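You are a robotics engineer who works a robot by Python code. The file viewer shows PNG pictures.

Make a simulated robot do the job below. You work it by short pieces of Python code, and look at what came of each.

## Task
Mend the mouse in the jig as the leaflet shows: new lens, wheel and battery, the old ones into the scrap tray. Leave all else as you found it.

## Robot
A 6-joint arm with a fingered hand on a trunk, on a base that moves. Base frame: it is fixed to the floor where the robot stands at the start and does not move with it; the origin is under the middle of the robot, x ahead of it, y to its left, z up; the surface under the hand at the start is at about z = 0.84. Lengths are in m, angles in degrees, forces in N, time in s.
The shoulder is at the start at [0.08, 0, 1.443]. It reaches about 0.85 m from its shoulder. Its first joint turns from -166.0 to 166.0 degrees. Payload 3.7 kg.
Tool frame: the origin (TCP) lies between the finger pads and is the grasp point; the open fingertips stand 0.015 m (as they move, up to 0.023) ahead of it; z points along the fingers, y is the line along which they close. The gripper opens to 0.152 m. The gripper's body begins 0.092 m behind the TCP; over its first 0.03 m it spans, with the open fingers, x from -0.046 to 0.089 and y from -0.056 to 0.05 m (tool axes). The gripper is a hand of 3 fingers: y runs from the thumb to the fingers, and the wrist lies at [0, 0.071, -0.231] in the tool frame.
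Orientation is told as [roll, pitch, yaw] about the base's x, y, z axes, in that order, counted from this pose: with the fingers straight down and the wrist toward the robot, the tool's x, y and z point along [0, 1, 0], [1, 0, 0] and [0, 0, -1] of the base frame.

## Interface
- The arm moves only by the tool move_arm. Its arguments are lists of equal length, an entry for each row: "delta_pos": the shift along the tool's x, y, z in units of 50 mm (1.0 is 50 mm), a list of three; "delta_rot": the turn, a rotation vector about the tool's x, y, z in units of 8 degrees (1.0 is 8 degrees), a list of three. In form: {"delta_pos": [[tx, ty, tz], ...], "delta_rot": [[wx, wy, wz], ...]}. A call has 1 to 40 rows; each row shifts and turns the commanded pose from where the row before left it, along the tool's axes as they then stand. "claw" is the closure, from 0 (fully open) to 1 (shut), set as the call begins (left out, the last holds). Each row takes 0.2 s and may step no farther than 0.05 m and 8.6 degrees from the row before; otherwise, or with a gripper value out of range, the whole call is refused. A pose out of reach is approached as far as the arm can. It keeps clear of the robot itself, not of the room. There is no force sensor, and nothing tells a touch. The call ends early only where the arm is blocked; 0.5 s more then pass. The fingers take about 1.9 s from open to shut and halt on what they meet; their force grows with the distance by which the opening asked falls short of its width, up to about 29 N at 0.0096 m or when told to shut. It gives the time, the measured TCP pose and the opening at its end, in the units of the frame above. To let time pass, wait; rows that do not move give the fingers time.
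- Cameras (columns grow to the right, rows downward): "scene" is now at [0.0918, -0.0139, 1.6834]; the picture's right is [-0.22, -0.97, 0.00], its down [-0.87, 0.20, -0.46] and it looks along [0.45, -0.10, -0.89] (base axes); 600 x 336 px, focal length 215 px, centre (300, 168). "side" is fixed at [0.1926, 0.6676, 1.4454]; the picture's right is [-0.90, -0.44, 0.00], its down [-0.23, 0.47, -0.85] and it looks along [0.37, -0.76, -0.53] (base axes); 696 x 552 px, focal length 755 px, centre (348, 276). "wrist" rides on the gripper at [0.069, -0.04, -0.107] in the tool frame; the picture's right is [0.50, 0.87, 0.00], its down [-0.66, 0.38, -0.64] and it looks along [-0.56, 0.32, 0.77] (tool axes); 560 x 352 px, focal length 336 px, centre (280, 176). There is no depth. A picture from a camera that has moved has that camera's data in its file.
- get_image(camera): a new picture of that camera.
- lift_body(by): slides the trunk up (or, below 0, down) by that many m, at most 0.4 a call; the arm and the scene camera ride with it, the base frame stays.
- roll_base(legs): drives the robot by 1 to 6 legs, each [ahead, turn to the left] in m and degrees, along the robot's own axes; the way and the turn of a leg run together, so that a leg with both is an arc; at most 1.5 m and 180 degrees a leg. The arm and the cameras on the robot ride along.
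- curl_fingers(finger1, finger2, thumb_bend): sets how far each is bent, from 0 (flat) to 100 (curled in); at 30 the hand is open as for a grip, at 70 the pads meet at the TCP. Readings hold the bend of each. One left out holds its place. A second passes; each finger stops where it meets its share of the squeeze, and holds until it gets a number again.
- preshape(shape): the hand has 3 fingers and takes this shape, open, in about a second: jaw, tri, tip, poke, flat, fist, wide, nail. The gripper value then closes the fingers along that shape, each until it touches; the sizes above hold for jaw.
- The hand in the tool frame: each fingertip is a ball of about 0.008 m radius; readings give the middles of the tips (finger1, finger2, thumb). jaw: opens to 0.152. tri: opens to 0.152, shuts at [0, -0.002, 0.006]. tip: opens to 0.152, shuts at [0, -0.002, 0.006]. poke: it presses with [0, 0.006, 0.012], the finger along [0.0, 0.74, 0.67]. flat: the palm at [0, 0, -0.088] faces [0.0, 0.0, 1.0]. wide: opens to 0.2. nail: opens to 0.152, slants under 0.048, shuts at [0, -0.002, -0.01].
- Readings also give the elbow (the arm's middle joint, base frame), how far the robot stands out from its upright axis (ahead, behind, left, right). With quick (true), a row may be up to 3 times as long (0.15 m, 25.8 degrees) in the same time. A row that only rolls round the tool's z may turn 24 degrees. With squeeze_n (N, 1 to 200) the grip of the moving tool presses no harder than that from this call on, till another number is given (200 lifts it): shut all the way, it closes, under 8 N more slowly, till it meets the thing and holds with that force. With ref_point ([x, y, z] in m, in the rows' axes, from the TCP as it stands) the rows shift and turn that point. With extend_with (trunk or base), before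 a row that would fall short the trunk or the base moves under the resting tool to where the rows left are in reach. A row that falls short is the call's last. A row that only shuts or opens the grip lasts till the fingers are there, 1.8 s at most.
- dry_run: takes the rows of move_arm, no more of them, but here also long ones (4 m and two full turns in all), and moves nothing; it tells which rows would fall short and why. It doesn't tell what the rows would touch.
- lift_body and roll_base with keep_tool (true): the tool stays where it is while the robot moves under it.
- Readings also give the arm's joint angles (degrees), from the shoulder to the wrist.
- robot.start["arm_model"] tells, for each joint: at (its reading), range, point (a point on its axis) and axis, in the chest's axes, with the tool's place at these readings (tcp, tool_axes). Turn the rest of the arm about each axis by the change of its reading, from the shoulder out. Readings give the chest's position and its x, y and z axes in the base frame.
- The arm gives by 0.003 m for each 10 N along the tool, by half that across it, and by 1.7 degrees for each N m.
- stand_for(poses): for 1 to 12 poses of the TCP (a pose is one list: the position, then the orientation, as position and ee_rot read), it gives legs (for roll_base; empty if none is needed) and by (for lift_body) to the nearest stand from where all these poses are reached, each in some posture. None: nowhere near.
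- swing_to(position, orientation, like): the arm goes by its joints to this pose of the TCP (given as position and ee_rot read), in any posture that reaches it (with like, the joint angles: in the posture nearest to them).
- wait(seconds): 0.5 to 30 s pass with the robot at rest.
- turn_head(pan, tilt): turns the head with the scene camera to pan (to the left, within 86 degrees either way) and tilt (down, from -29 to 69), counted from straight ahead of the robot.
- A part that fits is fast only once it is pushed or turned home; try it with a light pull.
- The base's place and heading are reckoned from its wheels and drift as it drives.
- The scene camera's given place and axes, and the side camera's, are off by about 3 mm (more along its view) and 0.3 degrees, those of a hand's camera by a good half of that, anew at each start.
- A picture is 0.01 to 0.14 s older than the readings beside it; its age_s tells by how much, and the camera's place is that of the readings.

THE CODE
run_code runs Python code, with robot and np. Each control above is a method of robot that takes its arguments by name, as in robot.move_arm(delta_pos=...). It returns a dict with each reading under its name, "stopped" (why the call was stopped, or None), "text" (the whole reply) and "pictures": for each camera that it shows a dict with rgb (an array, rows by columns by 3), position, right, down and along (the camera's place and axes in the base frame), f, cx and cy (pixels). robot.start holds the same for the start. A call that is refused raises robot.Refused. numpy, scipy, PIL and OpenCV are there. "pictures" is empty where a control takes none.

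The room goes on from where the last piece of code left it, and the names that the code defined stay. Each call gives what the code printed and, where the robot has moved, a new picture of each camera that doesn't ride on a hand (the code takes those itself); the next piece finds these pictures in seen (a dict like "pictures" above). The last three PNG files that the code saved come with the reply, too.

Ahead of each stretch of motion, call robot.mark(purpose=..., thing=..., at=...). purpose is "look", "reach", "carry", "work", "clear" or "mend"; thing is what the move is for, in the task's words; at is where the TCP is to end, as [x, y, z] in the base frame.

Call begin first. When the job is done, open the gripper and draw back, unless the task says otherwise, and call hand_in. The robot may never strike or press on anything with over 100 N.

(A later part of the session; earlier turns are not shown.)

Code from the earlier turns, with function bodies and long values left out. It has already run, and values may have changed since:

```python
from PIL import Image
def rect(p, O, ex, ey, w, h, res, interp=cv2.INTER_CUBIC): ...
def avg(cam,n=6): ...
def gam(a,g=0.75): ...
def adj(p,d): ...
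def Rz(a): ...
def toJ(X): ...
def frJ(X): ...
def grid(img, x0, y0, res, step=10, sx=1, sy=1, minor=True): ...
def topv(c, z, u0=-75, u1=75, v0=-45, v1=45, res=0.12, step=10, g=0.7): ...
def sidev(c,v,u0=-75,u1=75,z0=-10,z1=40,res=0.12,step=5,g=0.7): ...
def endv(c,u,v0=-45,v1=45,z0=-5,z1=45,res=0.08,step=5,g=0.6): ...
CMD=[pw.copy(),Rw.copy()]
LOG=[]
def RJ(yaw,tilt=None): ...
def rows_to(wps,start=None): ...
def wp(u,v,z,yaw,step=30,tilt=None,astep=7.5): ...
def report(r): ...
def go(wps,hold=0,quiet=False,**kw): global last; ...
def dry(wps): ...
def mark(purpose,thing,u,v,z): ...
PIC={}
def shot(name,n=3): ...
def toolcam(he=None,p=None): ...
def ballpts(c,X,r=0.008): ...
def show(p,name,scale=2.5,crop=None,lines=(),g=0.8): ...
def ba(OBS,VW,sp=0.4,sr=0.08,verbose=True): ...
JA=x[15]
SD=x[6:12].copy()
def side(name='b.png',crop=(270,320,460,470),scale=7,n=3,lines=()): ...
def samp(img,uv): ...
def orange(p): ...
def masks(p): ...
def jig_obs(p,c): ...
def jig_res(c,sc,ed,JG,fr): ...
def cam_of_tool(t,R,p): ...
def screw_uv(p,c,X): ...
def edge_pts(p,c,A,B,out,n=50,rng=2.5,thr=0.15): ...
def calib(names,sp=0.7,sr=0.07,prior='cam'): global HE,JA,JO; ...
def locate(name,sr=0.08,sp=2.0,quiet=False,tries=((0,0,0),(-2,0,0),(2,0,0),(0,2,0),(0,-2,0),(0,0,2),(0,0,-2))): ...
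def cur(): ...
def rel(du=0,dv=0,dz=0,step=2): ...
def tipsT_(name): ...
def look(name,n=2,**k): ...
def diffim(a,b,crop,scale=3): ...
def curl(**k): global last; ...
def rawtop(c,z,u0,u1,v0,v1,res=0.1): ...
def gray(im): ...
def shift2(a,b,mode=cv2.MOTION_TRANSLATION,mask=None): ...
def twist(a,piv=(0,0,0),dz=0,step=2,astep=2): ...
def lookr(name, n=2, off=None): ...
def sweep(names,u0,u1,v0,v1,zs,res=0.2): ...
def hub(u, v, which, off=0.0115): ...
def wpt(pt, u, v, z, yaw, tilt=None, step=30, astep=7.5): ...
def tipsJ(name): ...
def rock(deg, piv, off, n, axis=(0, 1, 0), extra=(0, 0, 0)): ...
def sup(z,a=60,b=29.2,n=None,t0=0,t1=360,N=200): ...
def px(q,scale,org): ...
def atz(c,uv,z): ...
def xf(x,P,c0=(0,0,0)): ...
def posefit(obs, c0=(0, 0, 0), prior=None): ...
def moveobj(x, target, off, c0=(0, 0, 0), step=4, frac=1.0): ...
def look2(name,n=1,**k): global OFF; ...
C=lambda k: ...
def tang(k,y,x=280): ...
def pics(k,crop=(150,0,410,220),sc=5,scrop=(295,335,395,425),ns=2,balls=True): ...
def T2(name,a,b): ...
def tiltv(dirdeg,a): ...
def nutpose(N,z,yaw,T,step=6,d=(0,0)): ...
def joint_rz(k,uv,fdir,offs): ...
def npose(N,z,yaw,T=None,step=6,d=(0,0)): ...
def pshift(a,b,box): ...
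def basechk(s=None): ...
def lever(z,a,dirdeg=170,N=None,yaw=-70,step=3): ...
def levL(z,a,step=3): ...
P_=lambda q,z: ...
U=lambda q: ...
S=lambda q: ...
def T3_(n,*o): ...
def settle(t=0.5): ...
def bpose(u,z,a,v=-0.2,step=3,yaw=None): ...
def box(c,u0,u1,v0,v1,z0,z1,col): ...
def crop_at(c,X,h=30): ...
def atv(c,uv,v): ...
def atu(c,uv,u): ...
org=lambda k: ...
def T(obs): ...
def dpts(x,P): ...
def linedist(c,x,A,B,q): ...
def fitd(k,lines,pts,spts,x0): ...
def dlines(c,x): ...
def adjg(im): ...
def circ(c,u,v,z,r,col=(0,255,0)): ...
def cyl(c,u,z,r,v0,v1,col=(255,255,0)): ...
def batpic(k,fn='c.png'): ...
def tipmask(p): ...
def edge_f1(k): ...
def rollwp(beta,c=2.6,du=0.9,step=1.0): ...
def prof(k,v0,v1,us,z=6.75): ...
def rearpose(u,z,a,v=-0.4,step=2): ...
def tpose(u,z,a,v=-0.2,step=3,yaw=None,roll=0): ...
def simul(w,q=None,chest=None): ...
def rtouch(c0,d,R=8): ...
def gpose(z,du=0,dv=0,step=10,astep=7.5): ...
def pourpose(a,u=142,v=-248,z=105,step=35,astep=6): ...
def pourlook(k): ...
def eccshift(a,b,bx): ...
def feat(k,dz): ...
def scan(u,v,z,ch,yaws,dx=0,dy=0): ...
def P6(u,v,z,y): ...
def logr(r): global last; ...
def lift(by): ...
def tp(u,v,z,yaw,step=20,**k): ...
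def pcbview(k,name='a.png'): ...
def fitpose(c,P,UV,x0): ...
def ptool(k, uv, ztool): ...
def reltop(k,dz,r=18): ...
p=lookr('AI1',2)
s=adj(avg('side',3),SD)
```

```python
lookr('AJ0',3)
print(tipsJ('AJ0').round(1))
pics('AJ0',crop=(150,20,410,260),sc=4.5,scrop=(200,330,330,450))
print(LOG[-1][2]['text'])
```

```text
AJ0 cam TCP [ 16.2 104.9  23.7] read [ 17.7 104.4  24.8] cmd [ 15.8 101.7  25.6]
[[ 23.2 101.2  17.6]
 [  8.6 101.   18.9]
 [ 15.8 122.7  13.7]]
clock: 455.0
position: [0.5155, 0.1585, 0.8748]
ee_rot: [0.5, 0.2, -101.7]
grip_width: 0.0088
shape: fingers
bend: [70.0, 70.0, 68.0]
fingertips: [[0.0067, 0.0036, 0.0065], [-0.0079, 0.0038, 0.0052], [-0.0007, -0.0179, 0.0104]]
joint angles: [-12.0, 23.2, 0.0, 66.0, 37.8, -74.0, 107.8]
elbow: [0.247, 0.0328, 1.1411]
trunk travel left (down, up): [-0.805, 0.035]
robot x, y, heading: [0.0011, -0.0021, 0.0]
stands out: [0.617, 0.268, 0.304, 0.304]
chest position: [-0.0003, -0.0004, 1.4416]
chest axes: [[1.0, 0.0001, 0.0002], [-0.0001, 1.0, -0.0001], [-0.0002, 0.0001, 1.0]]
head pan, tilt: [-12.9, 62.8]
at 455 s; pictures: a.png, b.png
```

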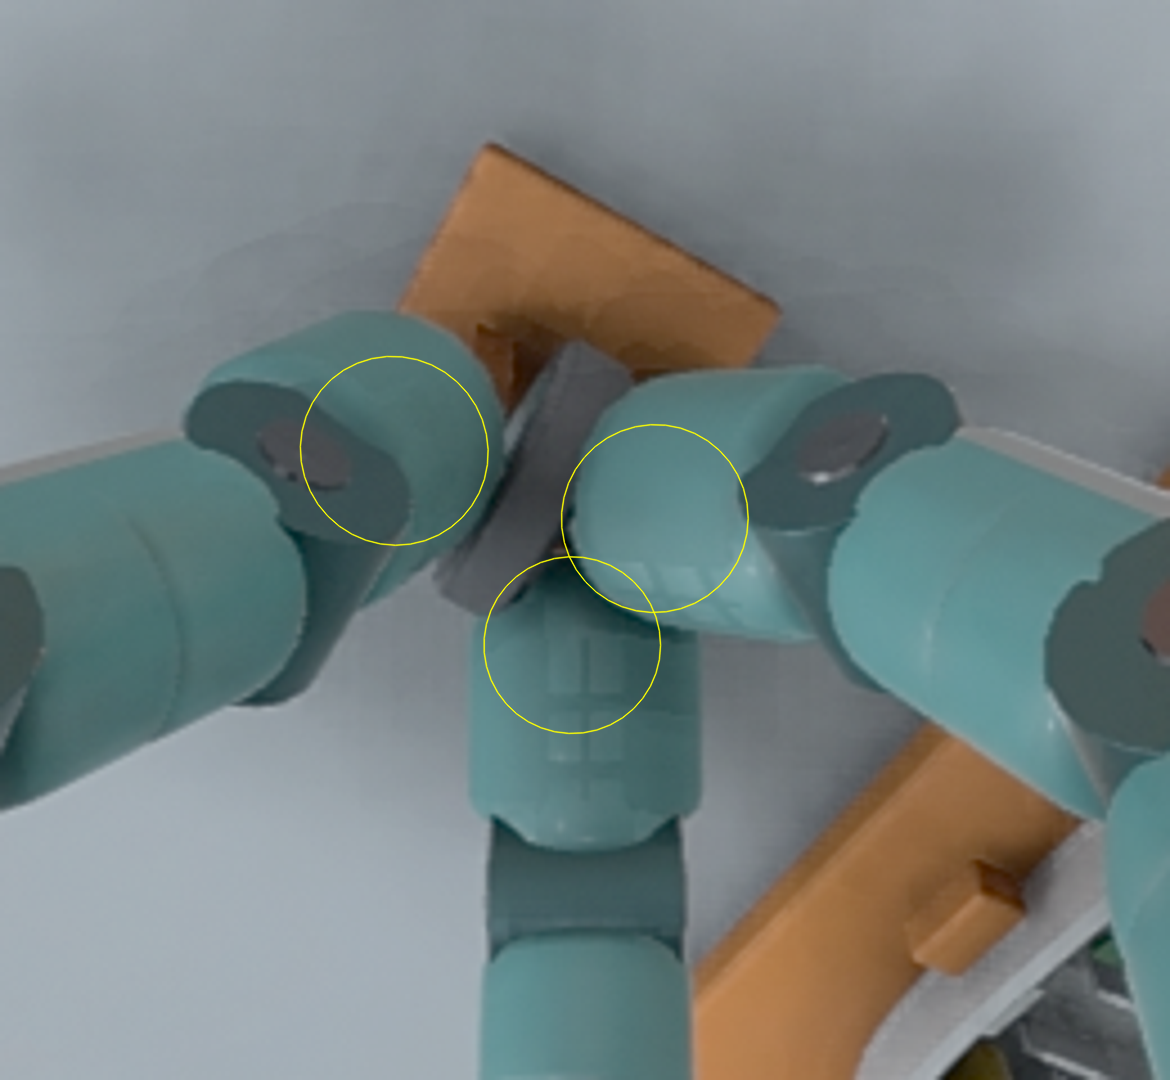

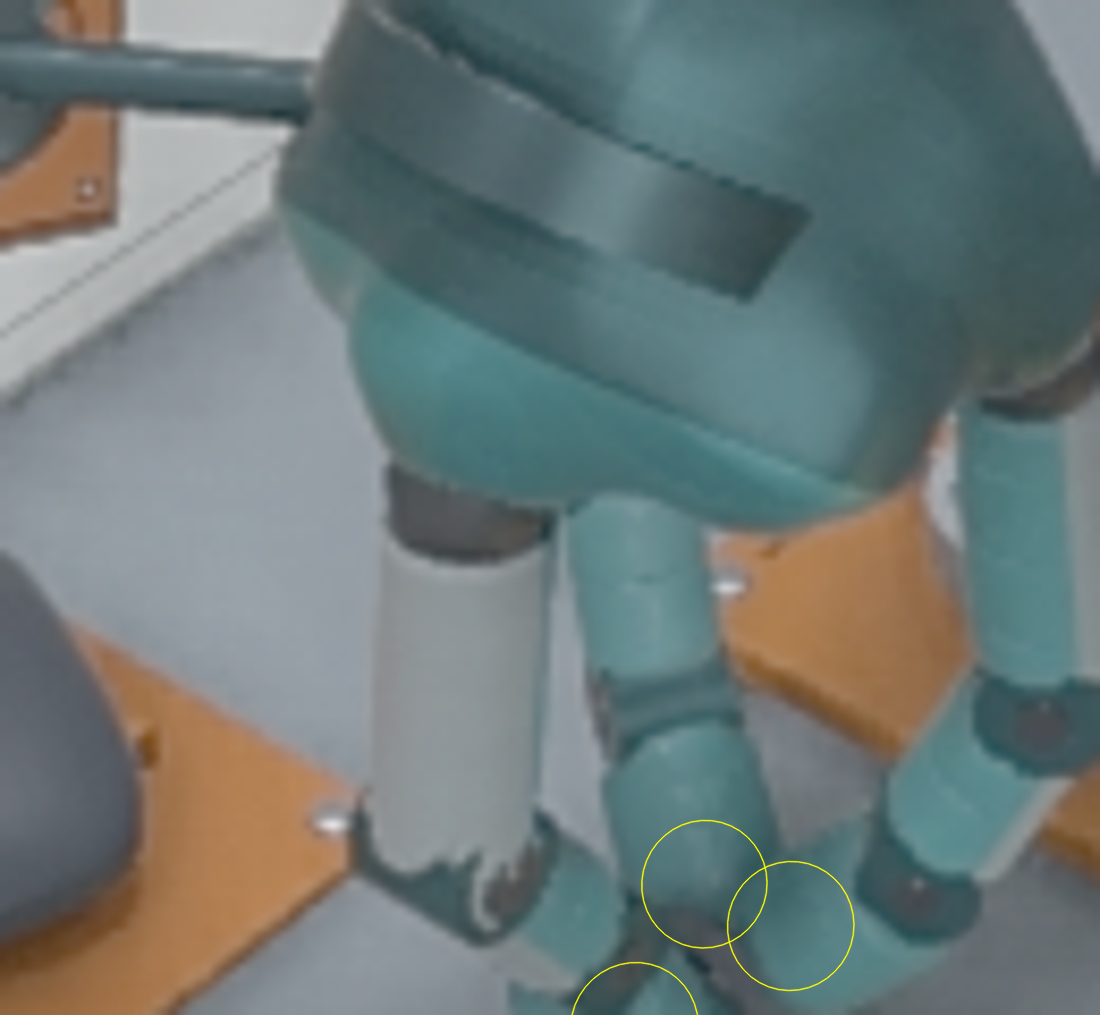

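```python
print([k for k in PIC if k.startswith(('AH','AI','AG','O','N'))])
s=PIC['sAJ0']
show(s,'b.png',10,(230,410,330,500),(),0.55)
ims=[]
for k in ['O1','O2','O3']:
    print(k,toJ(PIC[k]['tool'][0]).round(1),PIC[k]['read']['shape'],PIC[k]['read']['fingertips'])
    ims.append(show(PIC[k],None,3.5,(200,60,370,220),(),0.55))
Image.fromarray(np.hstack(ims)).save('a.png')
```

```text
['N0', 'N1', 'N2', 'N3', 'N4', 'N5', 'N6', 'N7', 'N8', 'N9', 'O0', 'O1', 'O2', 'O3', 'AG0', 'AG1', 'AG2', 'AG3', 'AG4', 'AG5', 'AG6', 'AG7', 'AG8', 'AG9', 'AH0', 'AH1', 'AH2', 'AH3', 'AH4', 'AH5', 'AH6', 'AH7', 'AH8', 'AH9', 'AI0', 'AI1']
O1 [34.4 -3.  40.6] tip [[0.0167, 0.009, 0.0066], [-0.0154, 0.0089, 0.0067], [-0.0005, -0.019, 0.0057]]
O2 [34.4 -2.9 29.6] tip [[0.0086, 0.0047, 0.0053], [-0.0097, 0.0064, 0.0053], [-0.0005, -0.013, 0.0061]]
O3 [34.7 -2.7 53.3] tip [[0.0086, 0.0047, 0.0053], [-0.0097, 0.0064, 0.0053], [-0.0005, -0.013, 0.0061]]
at 455 s; pictures: b.png, a.png
```

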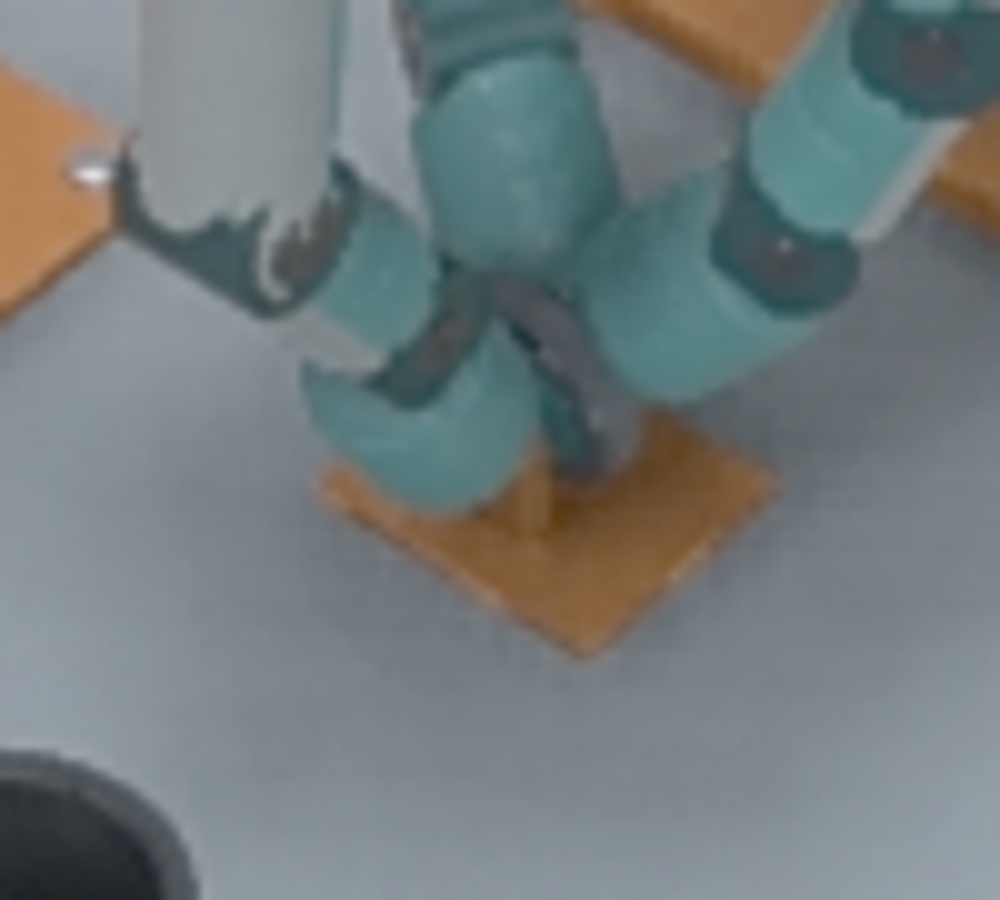

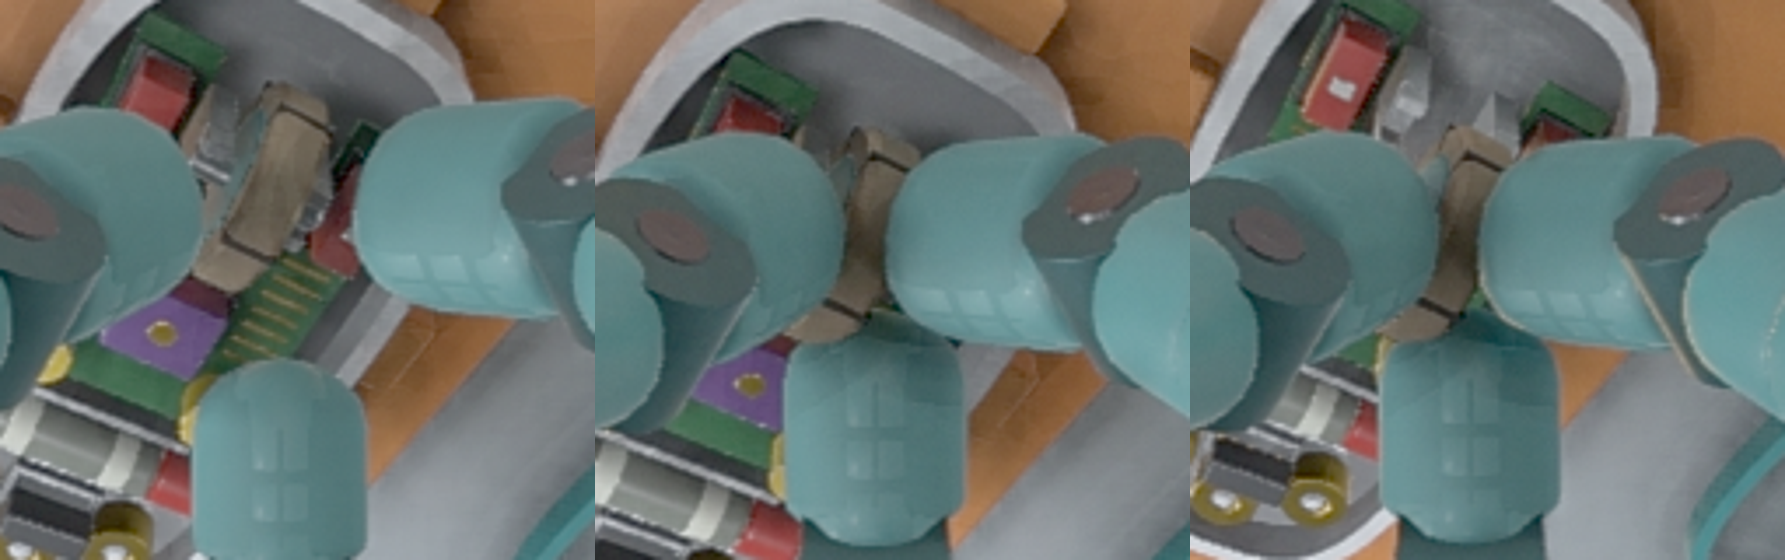

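```python
seen_=set()
for i,(p,R,r) in enumerate(LOG):
    if r.get('shape')=='fingers':
        f=np.array(r['fingertips'])*1e3
        rr=np.hypot(f[:,0],f[:,1])
        if rr.min()<22:
            key=tuple(r['bend'])+tuple(f[:,2].round(0))
            if key in seen_: continue
            seen_.add(key)
            print(i,r['clock'],r['bend'],'r',rr.round(1),'z',f[:,2].round(1))
print()
for i in range(len(LOG)-14,len(LOG)):
    p,R,r=LOG[i];f=np.array(r['fingertips'])*1e3
    print(i,r['clock'],r['shape'],toJ(p).round(1),toJ(r['position']).round(1),r['bend'],'r',np.hypot(f[:,0],f[:,1]).round(1),'z',f[:,2].round(1))
ims=[show(PIC[k],None,3.2,(190,30,375,220),(),0.55) for k in ['AH0','AH1','AH2','AH3','AH4','AH5','AH6','AH9','AI0']]
for k in ['AH0','AH1','AH2','AH3','AH4','AH5','AH6','AH7','AH8','AH9','AI0']: print(k,toJ(PIC[k]['tool'][0]).round(1),PIC[k]['read']['clock'])
Image.fromarray(np.vstack([np.hstack(ims[i:i+3]) for i in (0,3,6)])).save('a.png')
```

```text
62 71.9 [50.0, 69.0, 50.0] r [45.7  9.8 46.1] z [4.9 6.9 5.4]
63 73.1 [50.0, 71.0, 50.0] r [45.7  6.3 46.1] z [4.9 5.  5.4]
64 74.6 [50.0, 70.0, 50.0] r [45.7  8.6 46.1] z [4.9 7.3 5.4]
65 75.9 [53.0, 70.0, 54.0] r [40.4  7.  39.5] z [7.2 7.  6.4]
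66 77.2 [53.0, 73.0, 53.0] r [39.8  0.4 38.5] z [5.8 4.9 5.4]
67 78.5 [53.0, 74.0, 51.0] r [41.1  0.9 39.4] z [4.  2.6 4.4]
68 80.0 [52.0, 75.0, 52.0] r [43.3  0.2 38.4] z [ 4.9 -2.5  3.7]
69 81.6 [52.0, 75.0, 52.0] r [43.8  0.2 36.8] z [ 3.7 -2.5  2.1]
70 82.7 [56.0, 75.0, 56.0] r [34.7  0.2 42.6] z [ 7.8 -2.5  9.3]
71 85.0 [50.0, 70.0, 50.0] r [45.8  8.2 46. ] z [6.6 6.8 6. ]
72 86.9 [50.0, 70.0, 49.0] r [45.8  8.3 45.6] z [6.6 5.1 5.3]
73 88.6 [50.0, 71.0, 50.0] r [45.8  6.9 47.1] z [6.6 4.9 6.3]
74 107.9 [50.0, 68.0, 50.0] r [45.8  9.1 47.1] z [6.6 9.1 6.3]
75 108.7 [50.0, 68.0, 50.0] r [45.8 12.2 47.1] z [6.6 7.7 6.3]
76 110.0 [50.0, 69.0, 50.0] r [45.8 12.6 47.1] z [6.6 4.1 6.3]
77 111.8 [50.0, 75.0, 50.0] r [45.8  3.9 47.1] z [ 6.6 -2.6  6.3]
78 116.0 [50.0, 75.0, 50.0] r [45.8  2.2 47.1] z [ 6.6 -5.   6.3]
79 117.5 [50.0, 73.0, 50.0] r [45.8  2.3 47.1] z [6.6 1.6 6.3]
80 118.7 [53.0, 73.0, 54.0] r [40.4  2.3 39. ] z [6.5 2.  5.9]
81 120.2 [52.0, 73.0, 53.0] r [42.2  2.2 41.9] z [6.9 2.5 5.8]
82 121.3 [53.0, 72.0, 54.0] r [40.1  4.8 39.2] z [5.1 4.  5.9]
83 122.6 [53.0, 72.0, 54.0] r [40.8  3.6 40.8] z [5.9 3.8 7.1]
84 124.2 [53.0, 73.0, 54.0] r [40.8  2.2 40.8] z [5.9 2.5 7.1]
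85 125.5 [50.0, 71.0, 51.0] r [45.5  5.7 46.6] z [7.  4.4 6.1]
86 127.2 [51.0, 71.0, 51.0] r [45.5  6.8 46.6] z [7.  4.2 6.1]
87 128.1 [51.0, 72.0, 51.0] r [45.   5.8 46.6] z [6.5 3.7 6.1]
88 131.6 [52.0, 70.0, 55.0] r [41.2  8.6 37.9] z [7.3 5.7 6.4]
89 133.6 [53.0, 71.0, 54.0] r [39.5  5.7 41.7] z [6.6 3.4 7.5]
90 134.7 [53.0, 71.0, 52.0] r [39.5  5.2 41.7] z [6.6 3.5 6.1]
91 136.2 [54.0, 70.0, 52.0] r [37.6 10.2 43. ] z [6.7 6.1 5.5]
92 138.2 [52.0, 69.0, 54.0] r [41.4 10.2 36.5] z [8.8 6.1 4.6]
95 142.5 [50.0, 69.0, 50.0] r [45.6 10.6 48. ] z [5.8 5.8 6.1]
99 149.4 [69.0, 68.0, 66.0] r [12.9 15.3 10.1] z [3.1 4.2 2.1]
100 150.5 [66.0, 65.0, 66.0] r [15.  17.9 16.2] z [6.  5.3 6.1]
101 152.0 [66.0, 66.0, 66.0] r [15.  16.9 16.2] z [6.  6.  6.1]
102 152.8 [66.0, 65.0, 66.0] r [15.  17.7 16.2] z [6.  5.8 6.1]
103 154.0 [68.0, 64.0, 68.0] r [12.  19.6 10.5] z [6.8 6.4 5.9]
104 155.5 [68.0, 66.0, 68.0] r [12.  16.2  7.7] z [6.8 6.3 3.2]
105 157.0 [67.0, 64.0, 66.0] r [13.9 19.6 15.4] z [6.7 4.9 5.3]
106 158.9 [68.0, 66.0, 66.0] r [13.  16.2 15.4] z [7.2 6.  5.3]
107 160.2 [68.0, 67.0, 67.0] r [12.2 15.  11.5] z [6.3 5.8 4.5]
108 161.5 [69.0, 65.0, 66.0] r [12.4 16.9 13.3] z [5.3 6.9 4.9]
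109 162.4 [67.0, 65.0, 67.0] r [13.  18.4 10.8] z [7.2 6.1 4.8]
110 164.4 [70.0, 65.0, 67.0] r [ 7.4 17.1 14.2] z [6.  5.6 6. ]
199 295.9 [71.0, 71.0, 62.0] r [16.1 16.8 15.2] z [-7.1 -7.1 -4.1]
200 296.7 [72.0, 72.0, 63.0] r [12.4 14.1 12.6] z [-7.9 -7.3 -4.2]
201 297.8 [74.0, 73.0, 63.0] r [ 8.7 10.8 12.6] z [-6.7 -7.2 -4.2]
204 302.6 [66.0, 63.0, 63.0] r [16.8 22.1 22. ] z [5.8 6.6 5.8]
206 304.4 [66.0, 64.0, 64.0] r [16.8 20.5 21. ] z [5.8 5.9 6.5]
208 307.0 [71.0, 64.0, 64.0] r [ 7.9 19.3 21. ] z [4.7 6.1 6.5]
210 308.4 [68.0, 64.0, 64.0] r [11.9 18.4 21. ] z [5.7 5.6 6.5]
211 309.1 [67.0, 64.0, 64.0] r [14.3 20.1 21. ] z [5.9 7.1 6.5]
212 310.0 [69.0, 64.0, 64.0] r [ 9.  20.1 21. ] z [5.2 7.1 6.5]
213 311.6 [70.0, 64.0, 64.0] r [ 8.2 20.1 21. ] z [6.8 7.1 6.5]
215 315.2 [65.0, 63.0, 64.0] r [17.  22.2 21. ] z [5.8 7.2 6.5]
216 316.9 [65.0, 63.0, 63.0] r [17.  21.1 21. ] z [5.8 7.2 6.5]
217 317.8 [65.0, 64.0, 65.0] r [17.  19.6 19.4] z [5.8 6.3 6.3]
221 322.0 [67.0, 64.0, 65.0] r [13.7 19.6 18.2] z [6.  6.3 6.5]
223 325.2 [70.0, 64.0, 65.0] r [ 8.5 20.7 18.2] z [5.  6.1 6.5]
225 327.0 [74.0, 65.0, 65.0] r [ 2.4 18.8 18.2] z [0.8 4.9 6.5]
226 328.3 [69.0, 60.0, 60.0] r [12.8 26.9 26.9] z [2.8 6.2 5.6]
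309 450.4 [70.0, 70.0, 67.0] r [10.1  9.9 15.6] z [5.6 5.5 5.6]
310 452.3 [70.0, 70.0, 62.0] r [10.1  9.9 23.9] z [5.6 5.5 7.6]
312 455.0 [70.0, 70.0, 68.0] r [ 7.6  8.8 17.9] z [ 6.5  5.2 10.4]

299 435.3 nail [ -3.7 -15.8  11.6] [ -2.5 -14.6   9.4] [74.0, 74.0, 90.0] r [11.5 10.5  9.7] z [-10.1  -9.8  -9.8]
300 436.7 nail [ -3.7 -15.8  11.6] [ -3.1 -13.4   8.4] [71.0, 71.0, 57.0] r [17.5 17.3 17.4] z [ -9.7 -10.4 -10.2]
301 438.5 nail [ 8.3 37.7 65. ] [ 8.9 40.1 61.7] [71.0, 71.0, 57.0] r [17.5 18.3 17.4] z [ -9.7 -10.  -10.2]
302 439.4 tip [ 8.3 37.7 65. ] [ 8.7 39.7 61.5] [30.0, 31.0, 32.0] r [83.7 82.7 83.6] z [6.9 6.3 7.2]
303 442.4 tip [ 16.5 103.5  36.7] [ 17.2 105.6  35.1] [70.0, 70.0, 64.0] r [ 9.9 10.8 14.4] z [3.1 3.5 3. ]
304 444.1 tip [ 15.9 103.9  25. ] [ 16.1 105.6  21.3] [65.0, 65.0, 65.0] r [18.2 18.4 18.6] z [6.7 6.1 6.6]
305 444.5 tip [ 15.9 103.9  26. ] [ 17.  106.4  23.5] [65.0, 65.0, 65.0] r [18.2 18.4 18.6] z [6.7 6.1 6.6]
306 445.8 tip [ 15.9 103.9  26. ] [ 17.1 106.1  23.4] [69.0, 69.0, 67.0] r [11.9 11.9 12.8] z [5.1 5.1 6.1]
307 446.9 tip [ 15.9 103.9  33. ] [ 16.8 105.8  30.2] [69.0, 69.0, 68.0] r [11.9 11.9 12.8] z [5.1 5.1 6.1]
308 449.1 tip [34.8 -4.7 53.2] [35.5 -2.  50.6] [70.0, 70.0, 70.0] r [7.9 7.8 6.5] z [6.3 6.1 5.8]
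309 450.4 fingers [34.8 -4.7 53.2] [35.4 -1.9 50.7] [70.0, 70.0, 67.0] r [10.1  9.9 15.6] z [5.6 5.5 5.6]
310 452.3 fingers [15.9 99.  37. ] [ 17.8 101.5  34.7] [70.0, 70.0, 62.0] r [10.1  9.9 23.9] z [5.6 5.5 7.6]
311 453.7 fingers [ 15.8 101.7  25.6] [ 16.9 104.4  22.3] [70.0, 70.0, 62.0] r [10.1  9.9 23.9] z [5.6 5.5 7.6]
312 455.0 fingers [ 15.8 101.7  25.6] [ 17.7 104.4  24.8] [70.0, 70.0, 68.0] r [ 7.6  8.8 17.9] z [ 6.5  5.2 10.4]
AH0 [ -4.5 -13.2  10.1] 432.3
AH1 [ -4.3 -13.6   8.2] 433.4
AH2 [ -4.3 -13.7  10.8] 434.5
AH3 [ 7.2 40.9 61.2] 439.4
AH4 [ 16.7 106.5  34. ] 442.4
AH5 [ 15.6 106.4  21. ] 444.1
AH6 [ 16.4 106.1  22.4] 445.8
AH7 [ 15.7 105.7  29.3] 446.9
AH8 [33.5 -2.  49.5] 449.1
AH9 [ 16.4 101.8  33.7] 452.3
AI0 [ 16.2 104.4  22.5] 453.7
at 455 s; pictures: a.png
```

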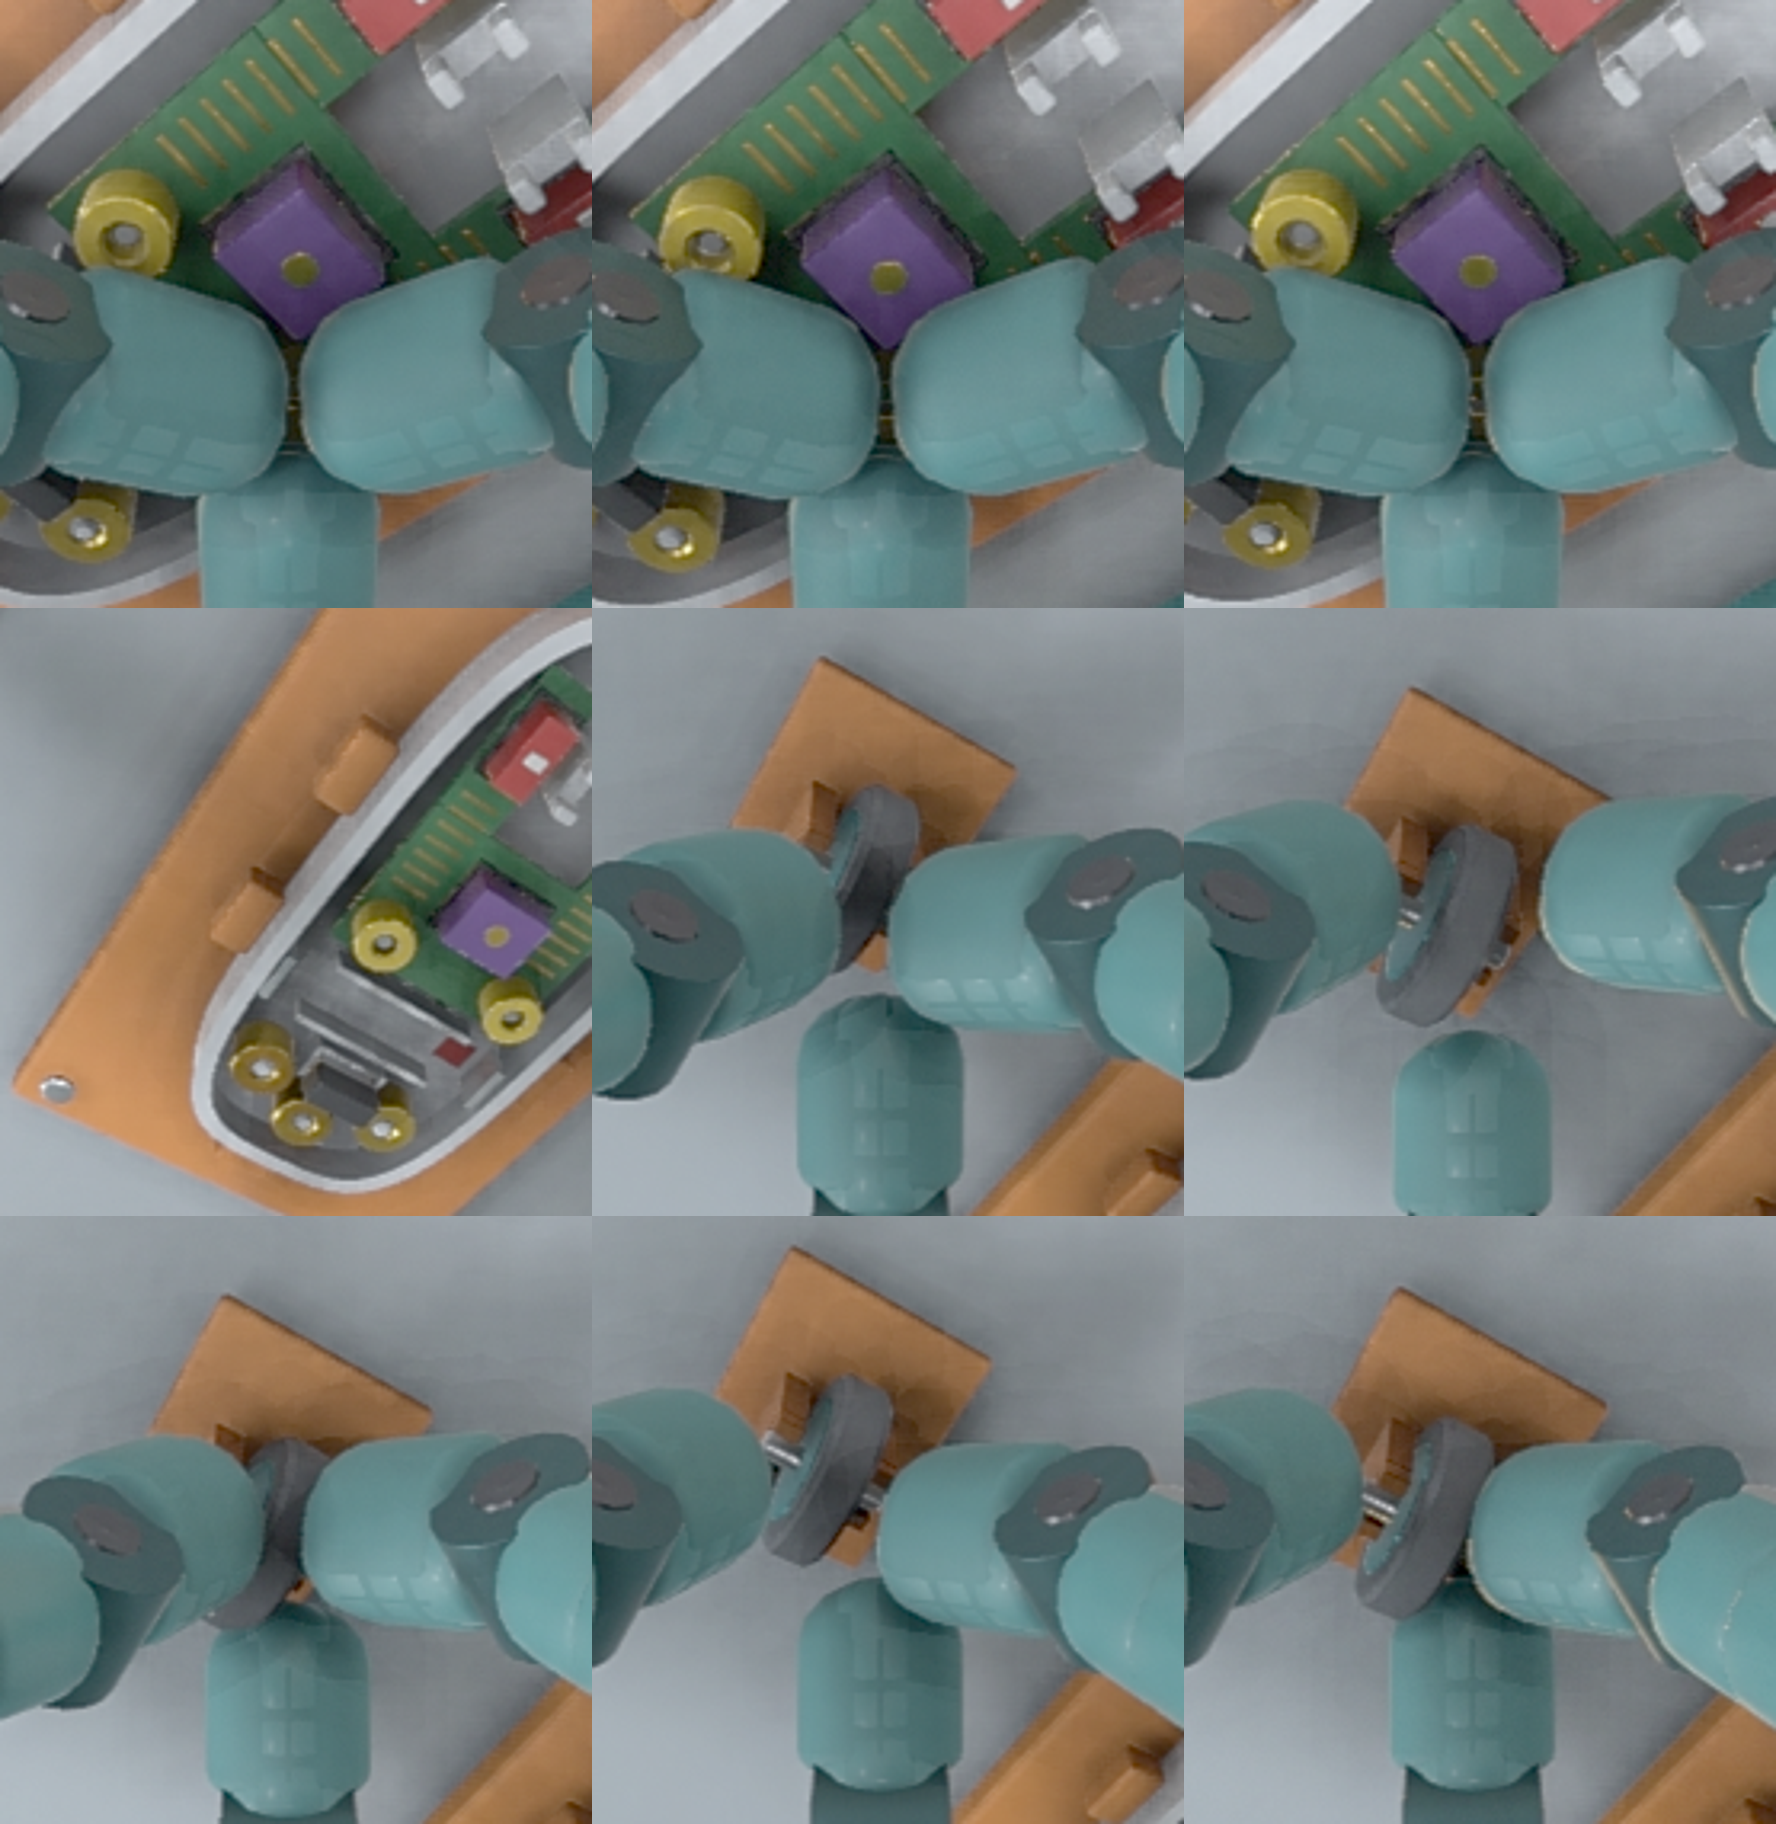

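```python
mark('mend','new wheel',15.8,104.4,22.6)
curl(thumb_bend=65)
lookr('AJ1',3)
print(tipsJ('AJ1').round(1))
pics('AJ1',crop=(190,30,375,220),sc=5.5,scrop=(240,415,320,490))
```

```text
t 456.4 stop None | cmdJ [ 15.8 101.7  25.6] measJ [ 17.  104.5  23.6] rot err [ 0.1 -0.4 -0. ] 
  grip 0.0098 fingers bend [70.0, 71.0, 65.0] tip r [ 8.5  7.8 19.2] tip z [4.9 5.2 7.1] 
  q [-12.0, 23.2, 0.0, 65.9, 37.7, -73.9, 107.8] chest [-0.0001, -0.0005, 1.4416]
AJ1 cam TCP [ 16.5 104.8  22.3] read [ 17.  104.5  23.6] cmd [ 15.8 101.7  25.6]
[[ 23.8 100.9  17.9]
 [ 10.  100.1  17.6]
 [ 16.8 124.   15.7]]
at 457 s; pictures: scene, side, a.png, b.png
```

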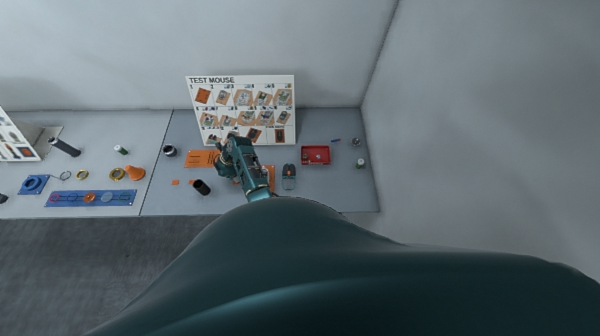

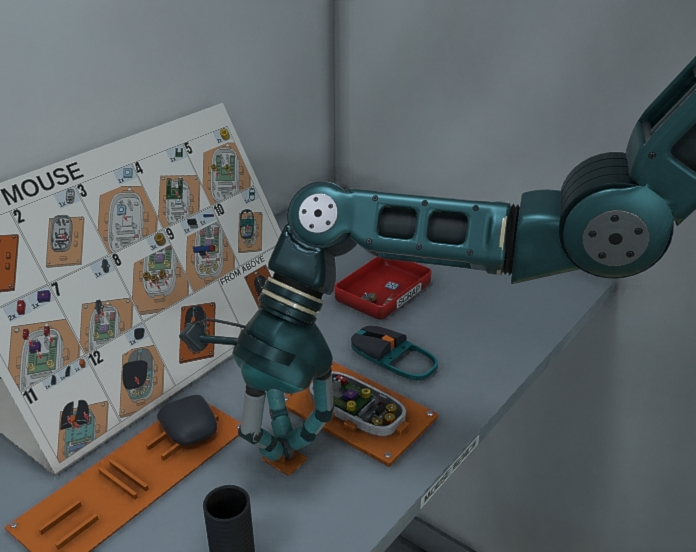

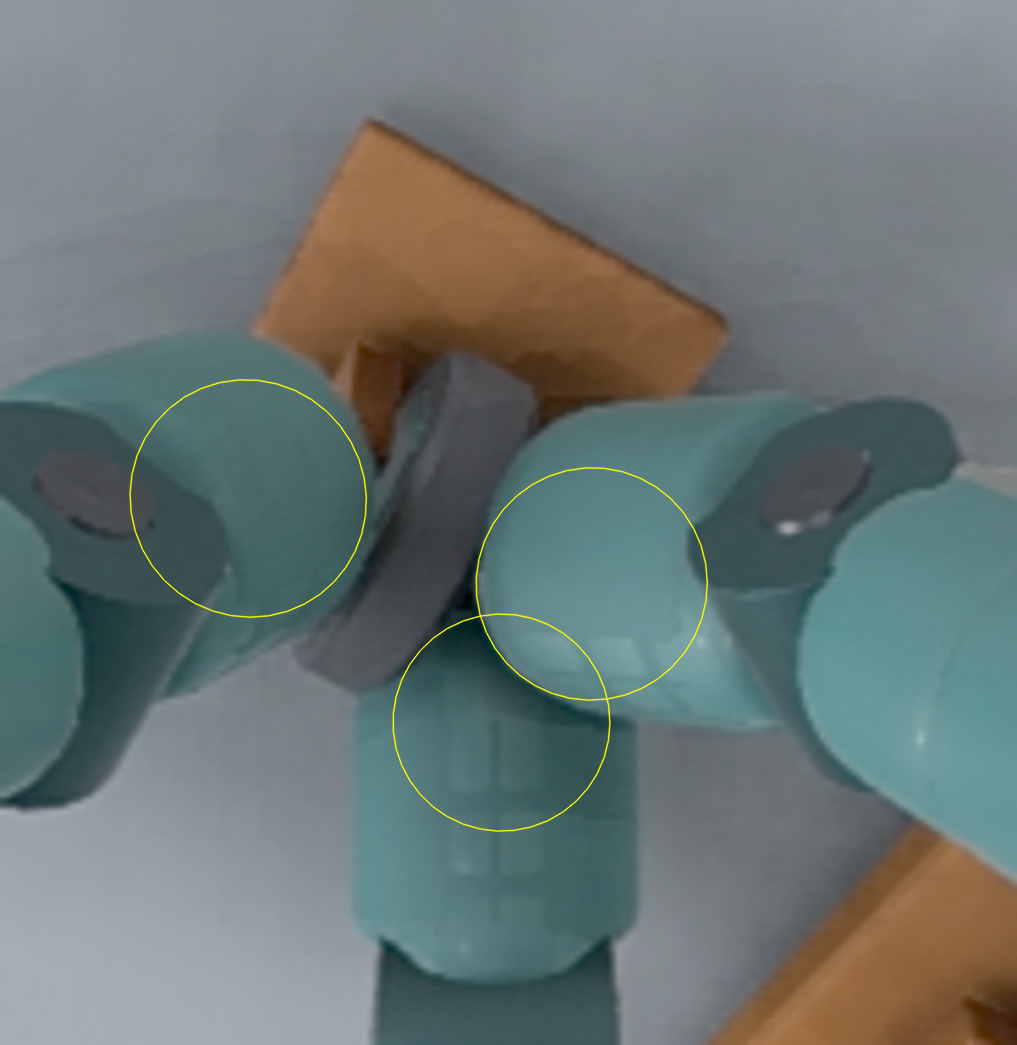

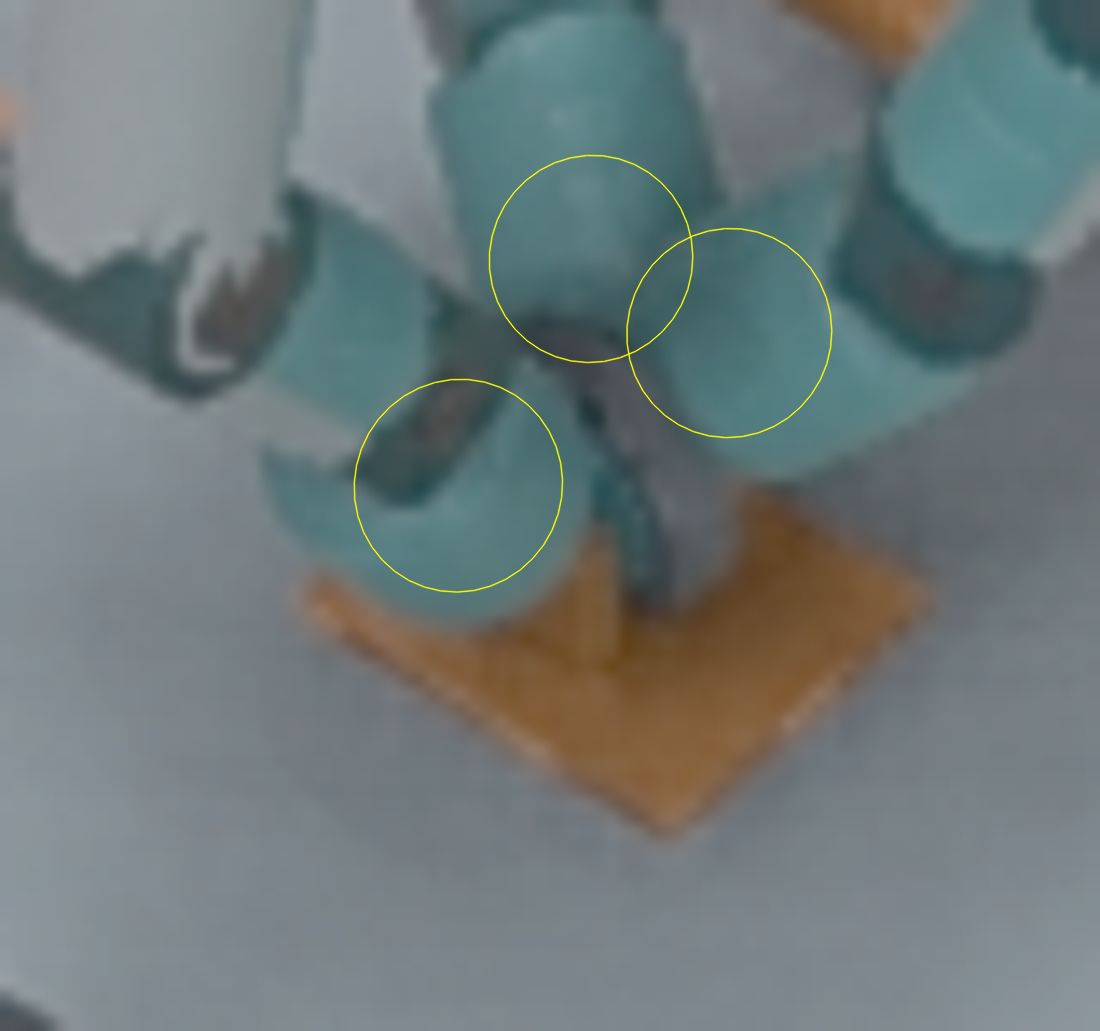

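```python
pt=np.array([0,4.07,5.05])
cur=toJ(CMD[0]+CMD[1]@pt*1e-3);print(cur)
w=[wpt(pt,cur[0]-0.9,cur[1]-1.6,cur[2]-0.5,-90,tiltv(90,5),step=1.0,astep=2.5)]
go(w,hold=1)
lookr('AJ2',3)
print(tipsJ('AJ2').round(1))
pics('AJ2',crop=(190,30,375,220),sc=5.5,scrop=(240,415,320,490))
```

```text
[15.8  97.63 20.55]
t 457.8 stop None | cmdJ [14.9 99.6 25.4] measJ [ 15.4 102.   23.2] rot err [ 0.1 -0.  -0. ] 
  grip 0.0079 fingers bend [70.0, 70.0, 66.0] tip r [ 7.7  8.1 16.6] tip z [6.6 4.3 6.5] 
  q [-9.2, 21.9, 0.0, 66.5, 43.4, -74.2, 104.0] chest [0.0, -0.0005, 1.4416]
AJ2 cam TCP [ 14.8 101.7  21.5] read [ 15.4 102.   23.2] cmd [14.9 99.6 25.4]
[[ 21.1  98.5  15.2]
 [  7.4  98.7  17.6]
 [ 14.3 119.1  17.2]]
at 458 s; pictures: scene, side, a.png, b.png
```

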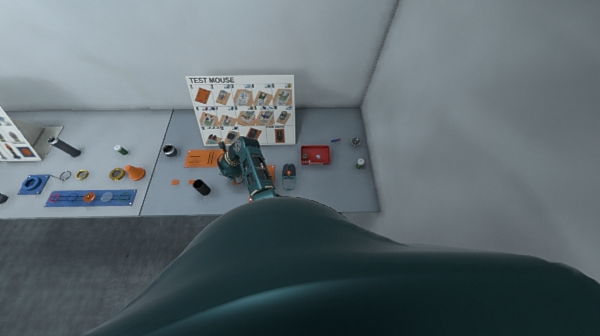

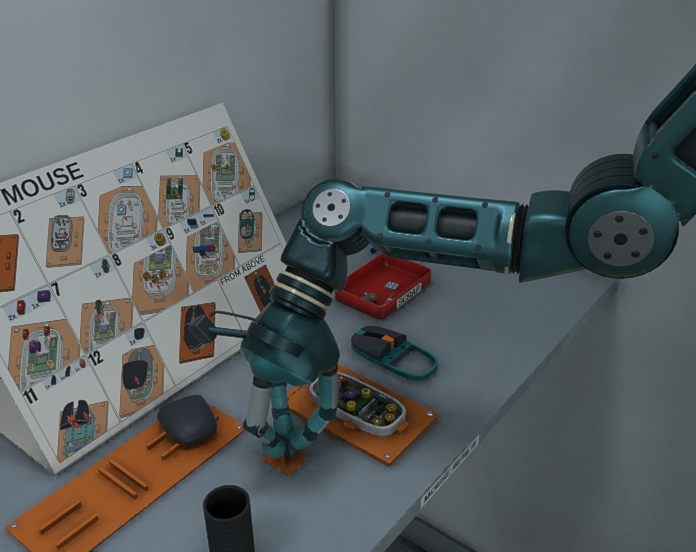

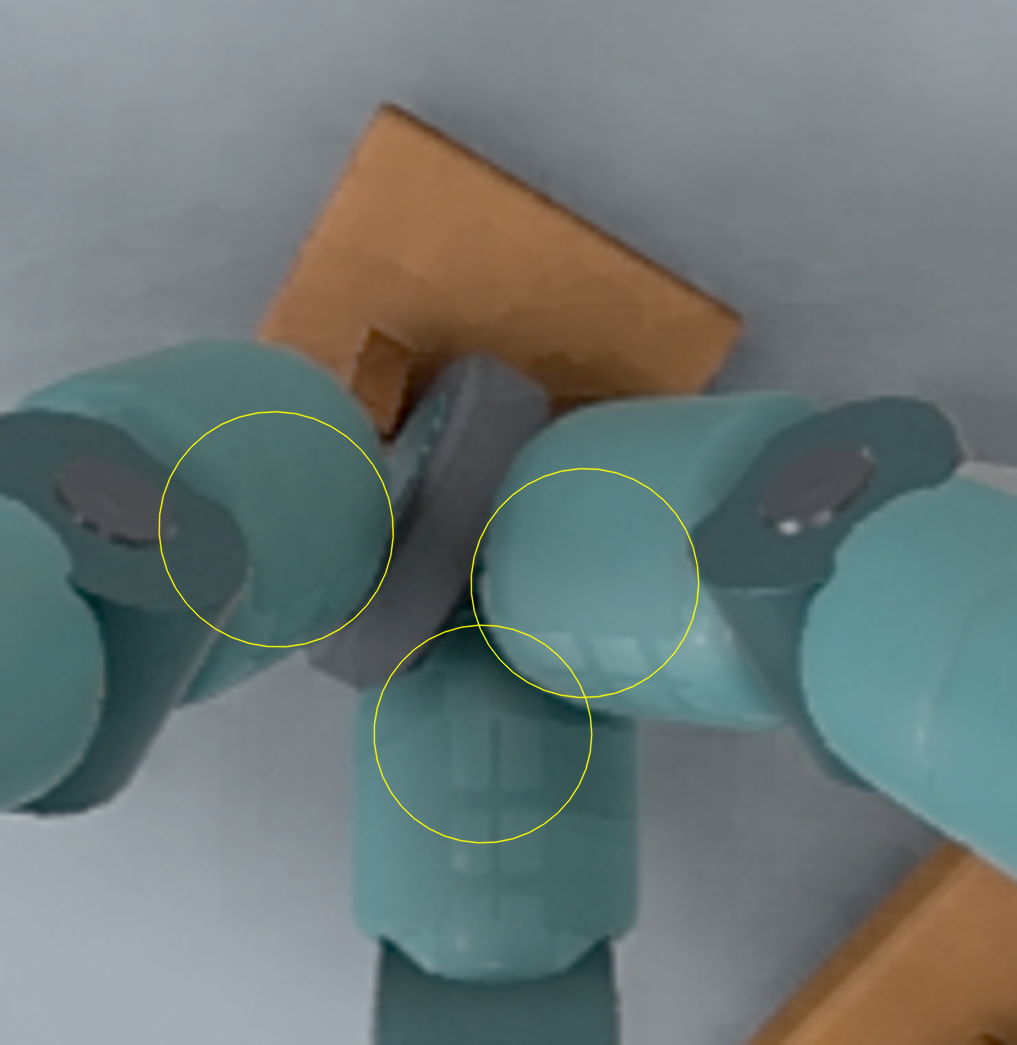

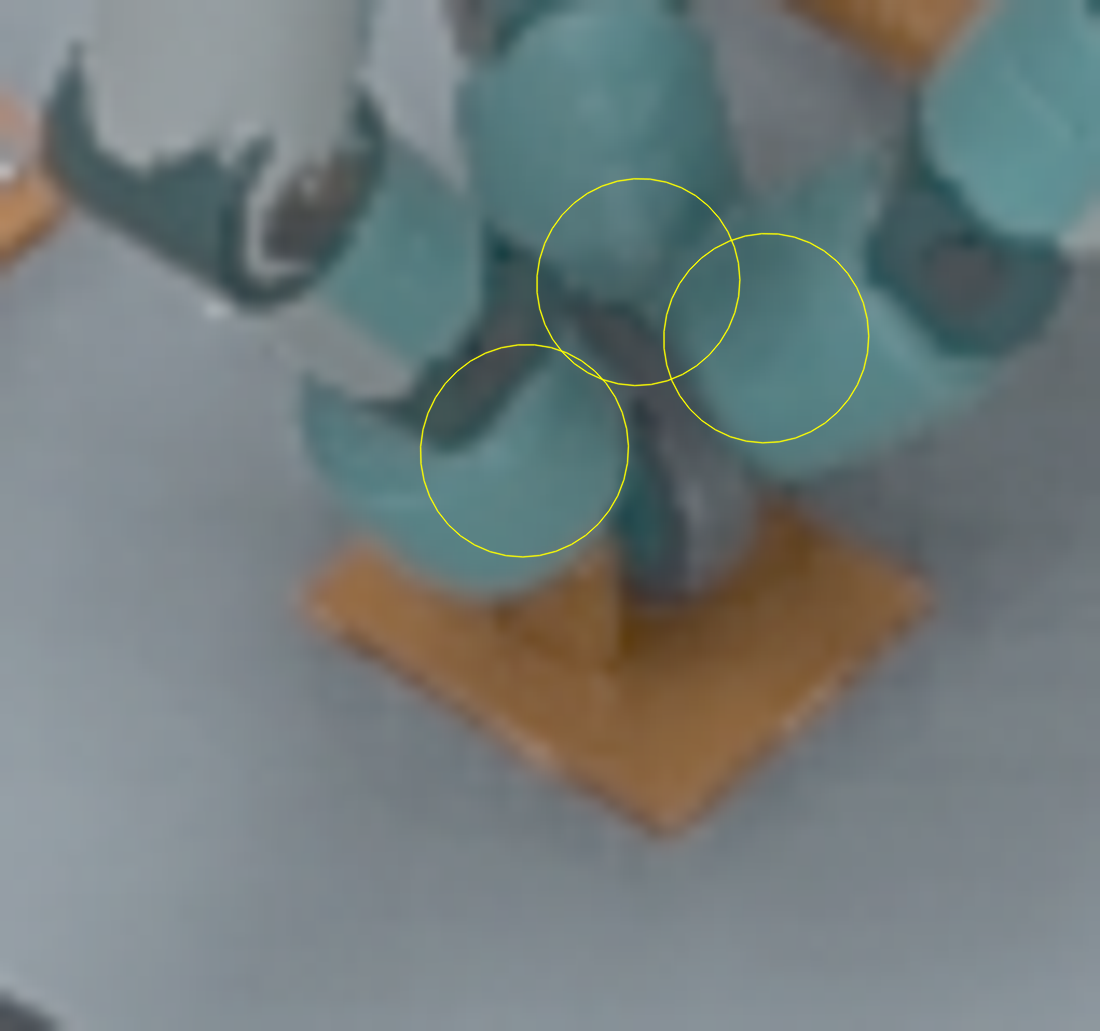

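```python
curl(thumb_bend=70)
lookr('AJ3',3)
print(tipsJ('AJ3').round(1))
pics('AJ3',crop=(190,30,375,220),sc=5.5,scrop=(240,415,320,490))
```

```text
t 458.8 stop None | cmdJ [14.9 99.6 25.4] measJ [ 15.4 102.   23.2] rot err [ 0.1 -0.  -0. ] 
  grip 0.0085 fingers bend [70.0, 70.0, 67.0] tip r [ 7.7  8.1 17.9] tip z [6.6 4.3 7.7] 
  q [-9.2, 21.9, 0.0, 66.6, 43.4, -74.1, 104.0] chest [0.0, -0.0005, 1.4416]
AJ3 cam TCP [ 14.8 101.7  21.5] read [ 15.4 102.   23.2] cmd [14.9 99.6 25.4]
[[ 21.1  98.5  15.2]
 [  7.4  98.7  17.6]
 [ 15.2 120.5  16.1]]
at 459 s; pictures: scene, side, a.png, b.png
```

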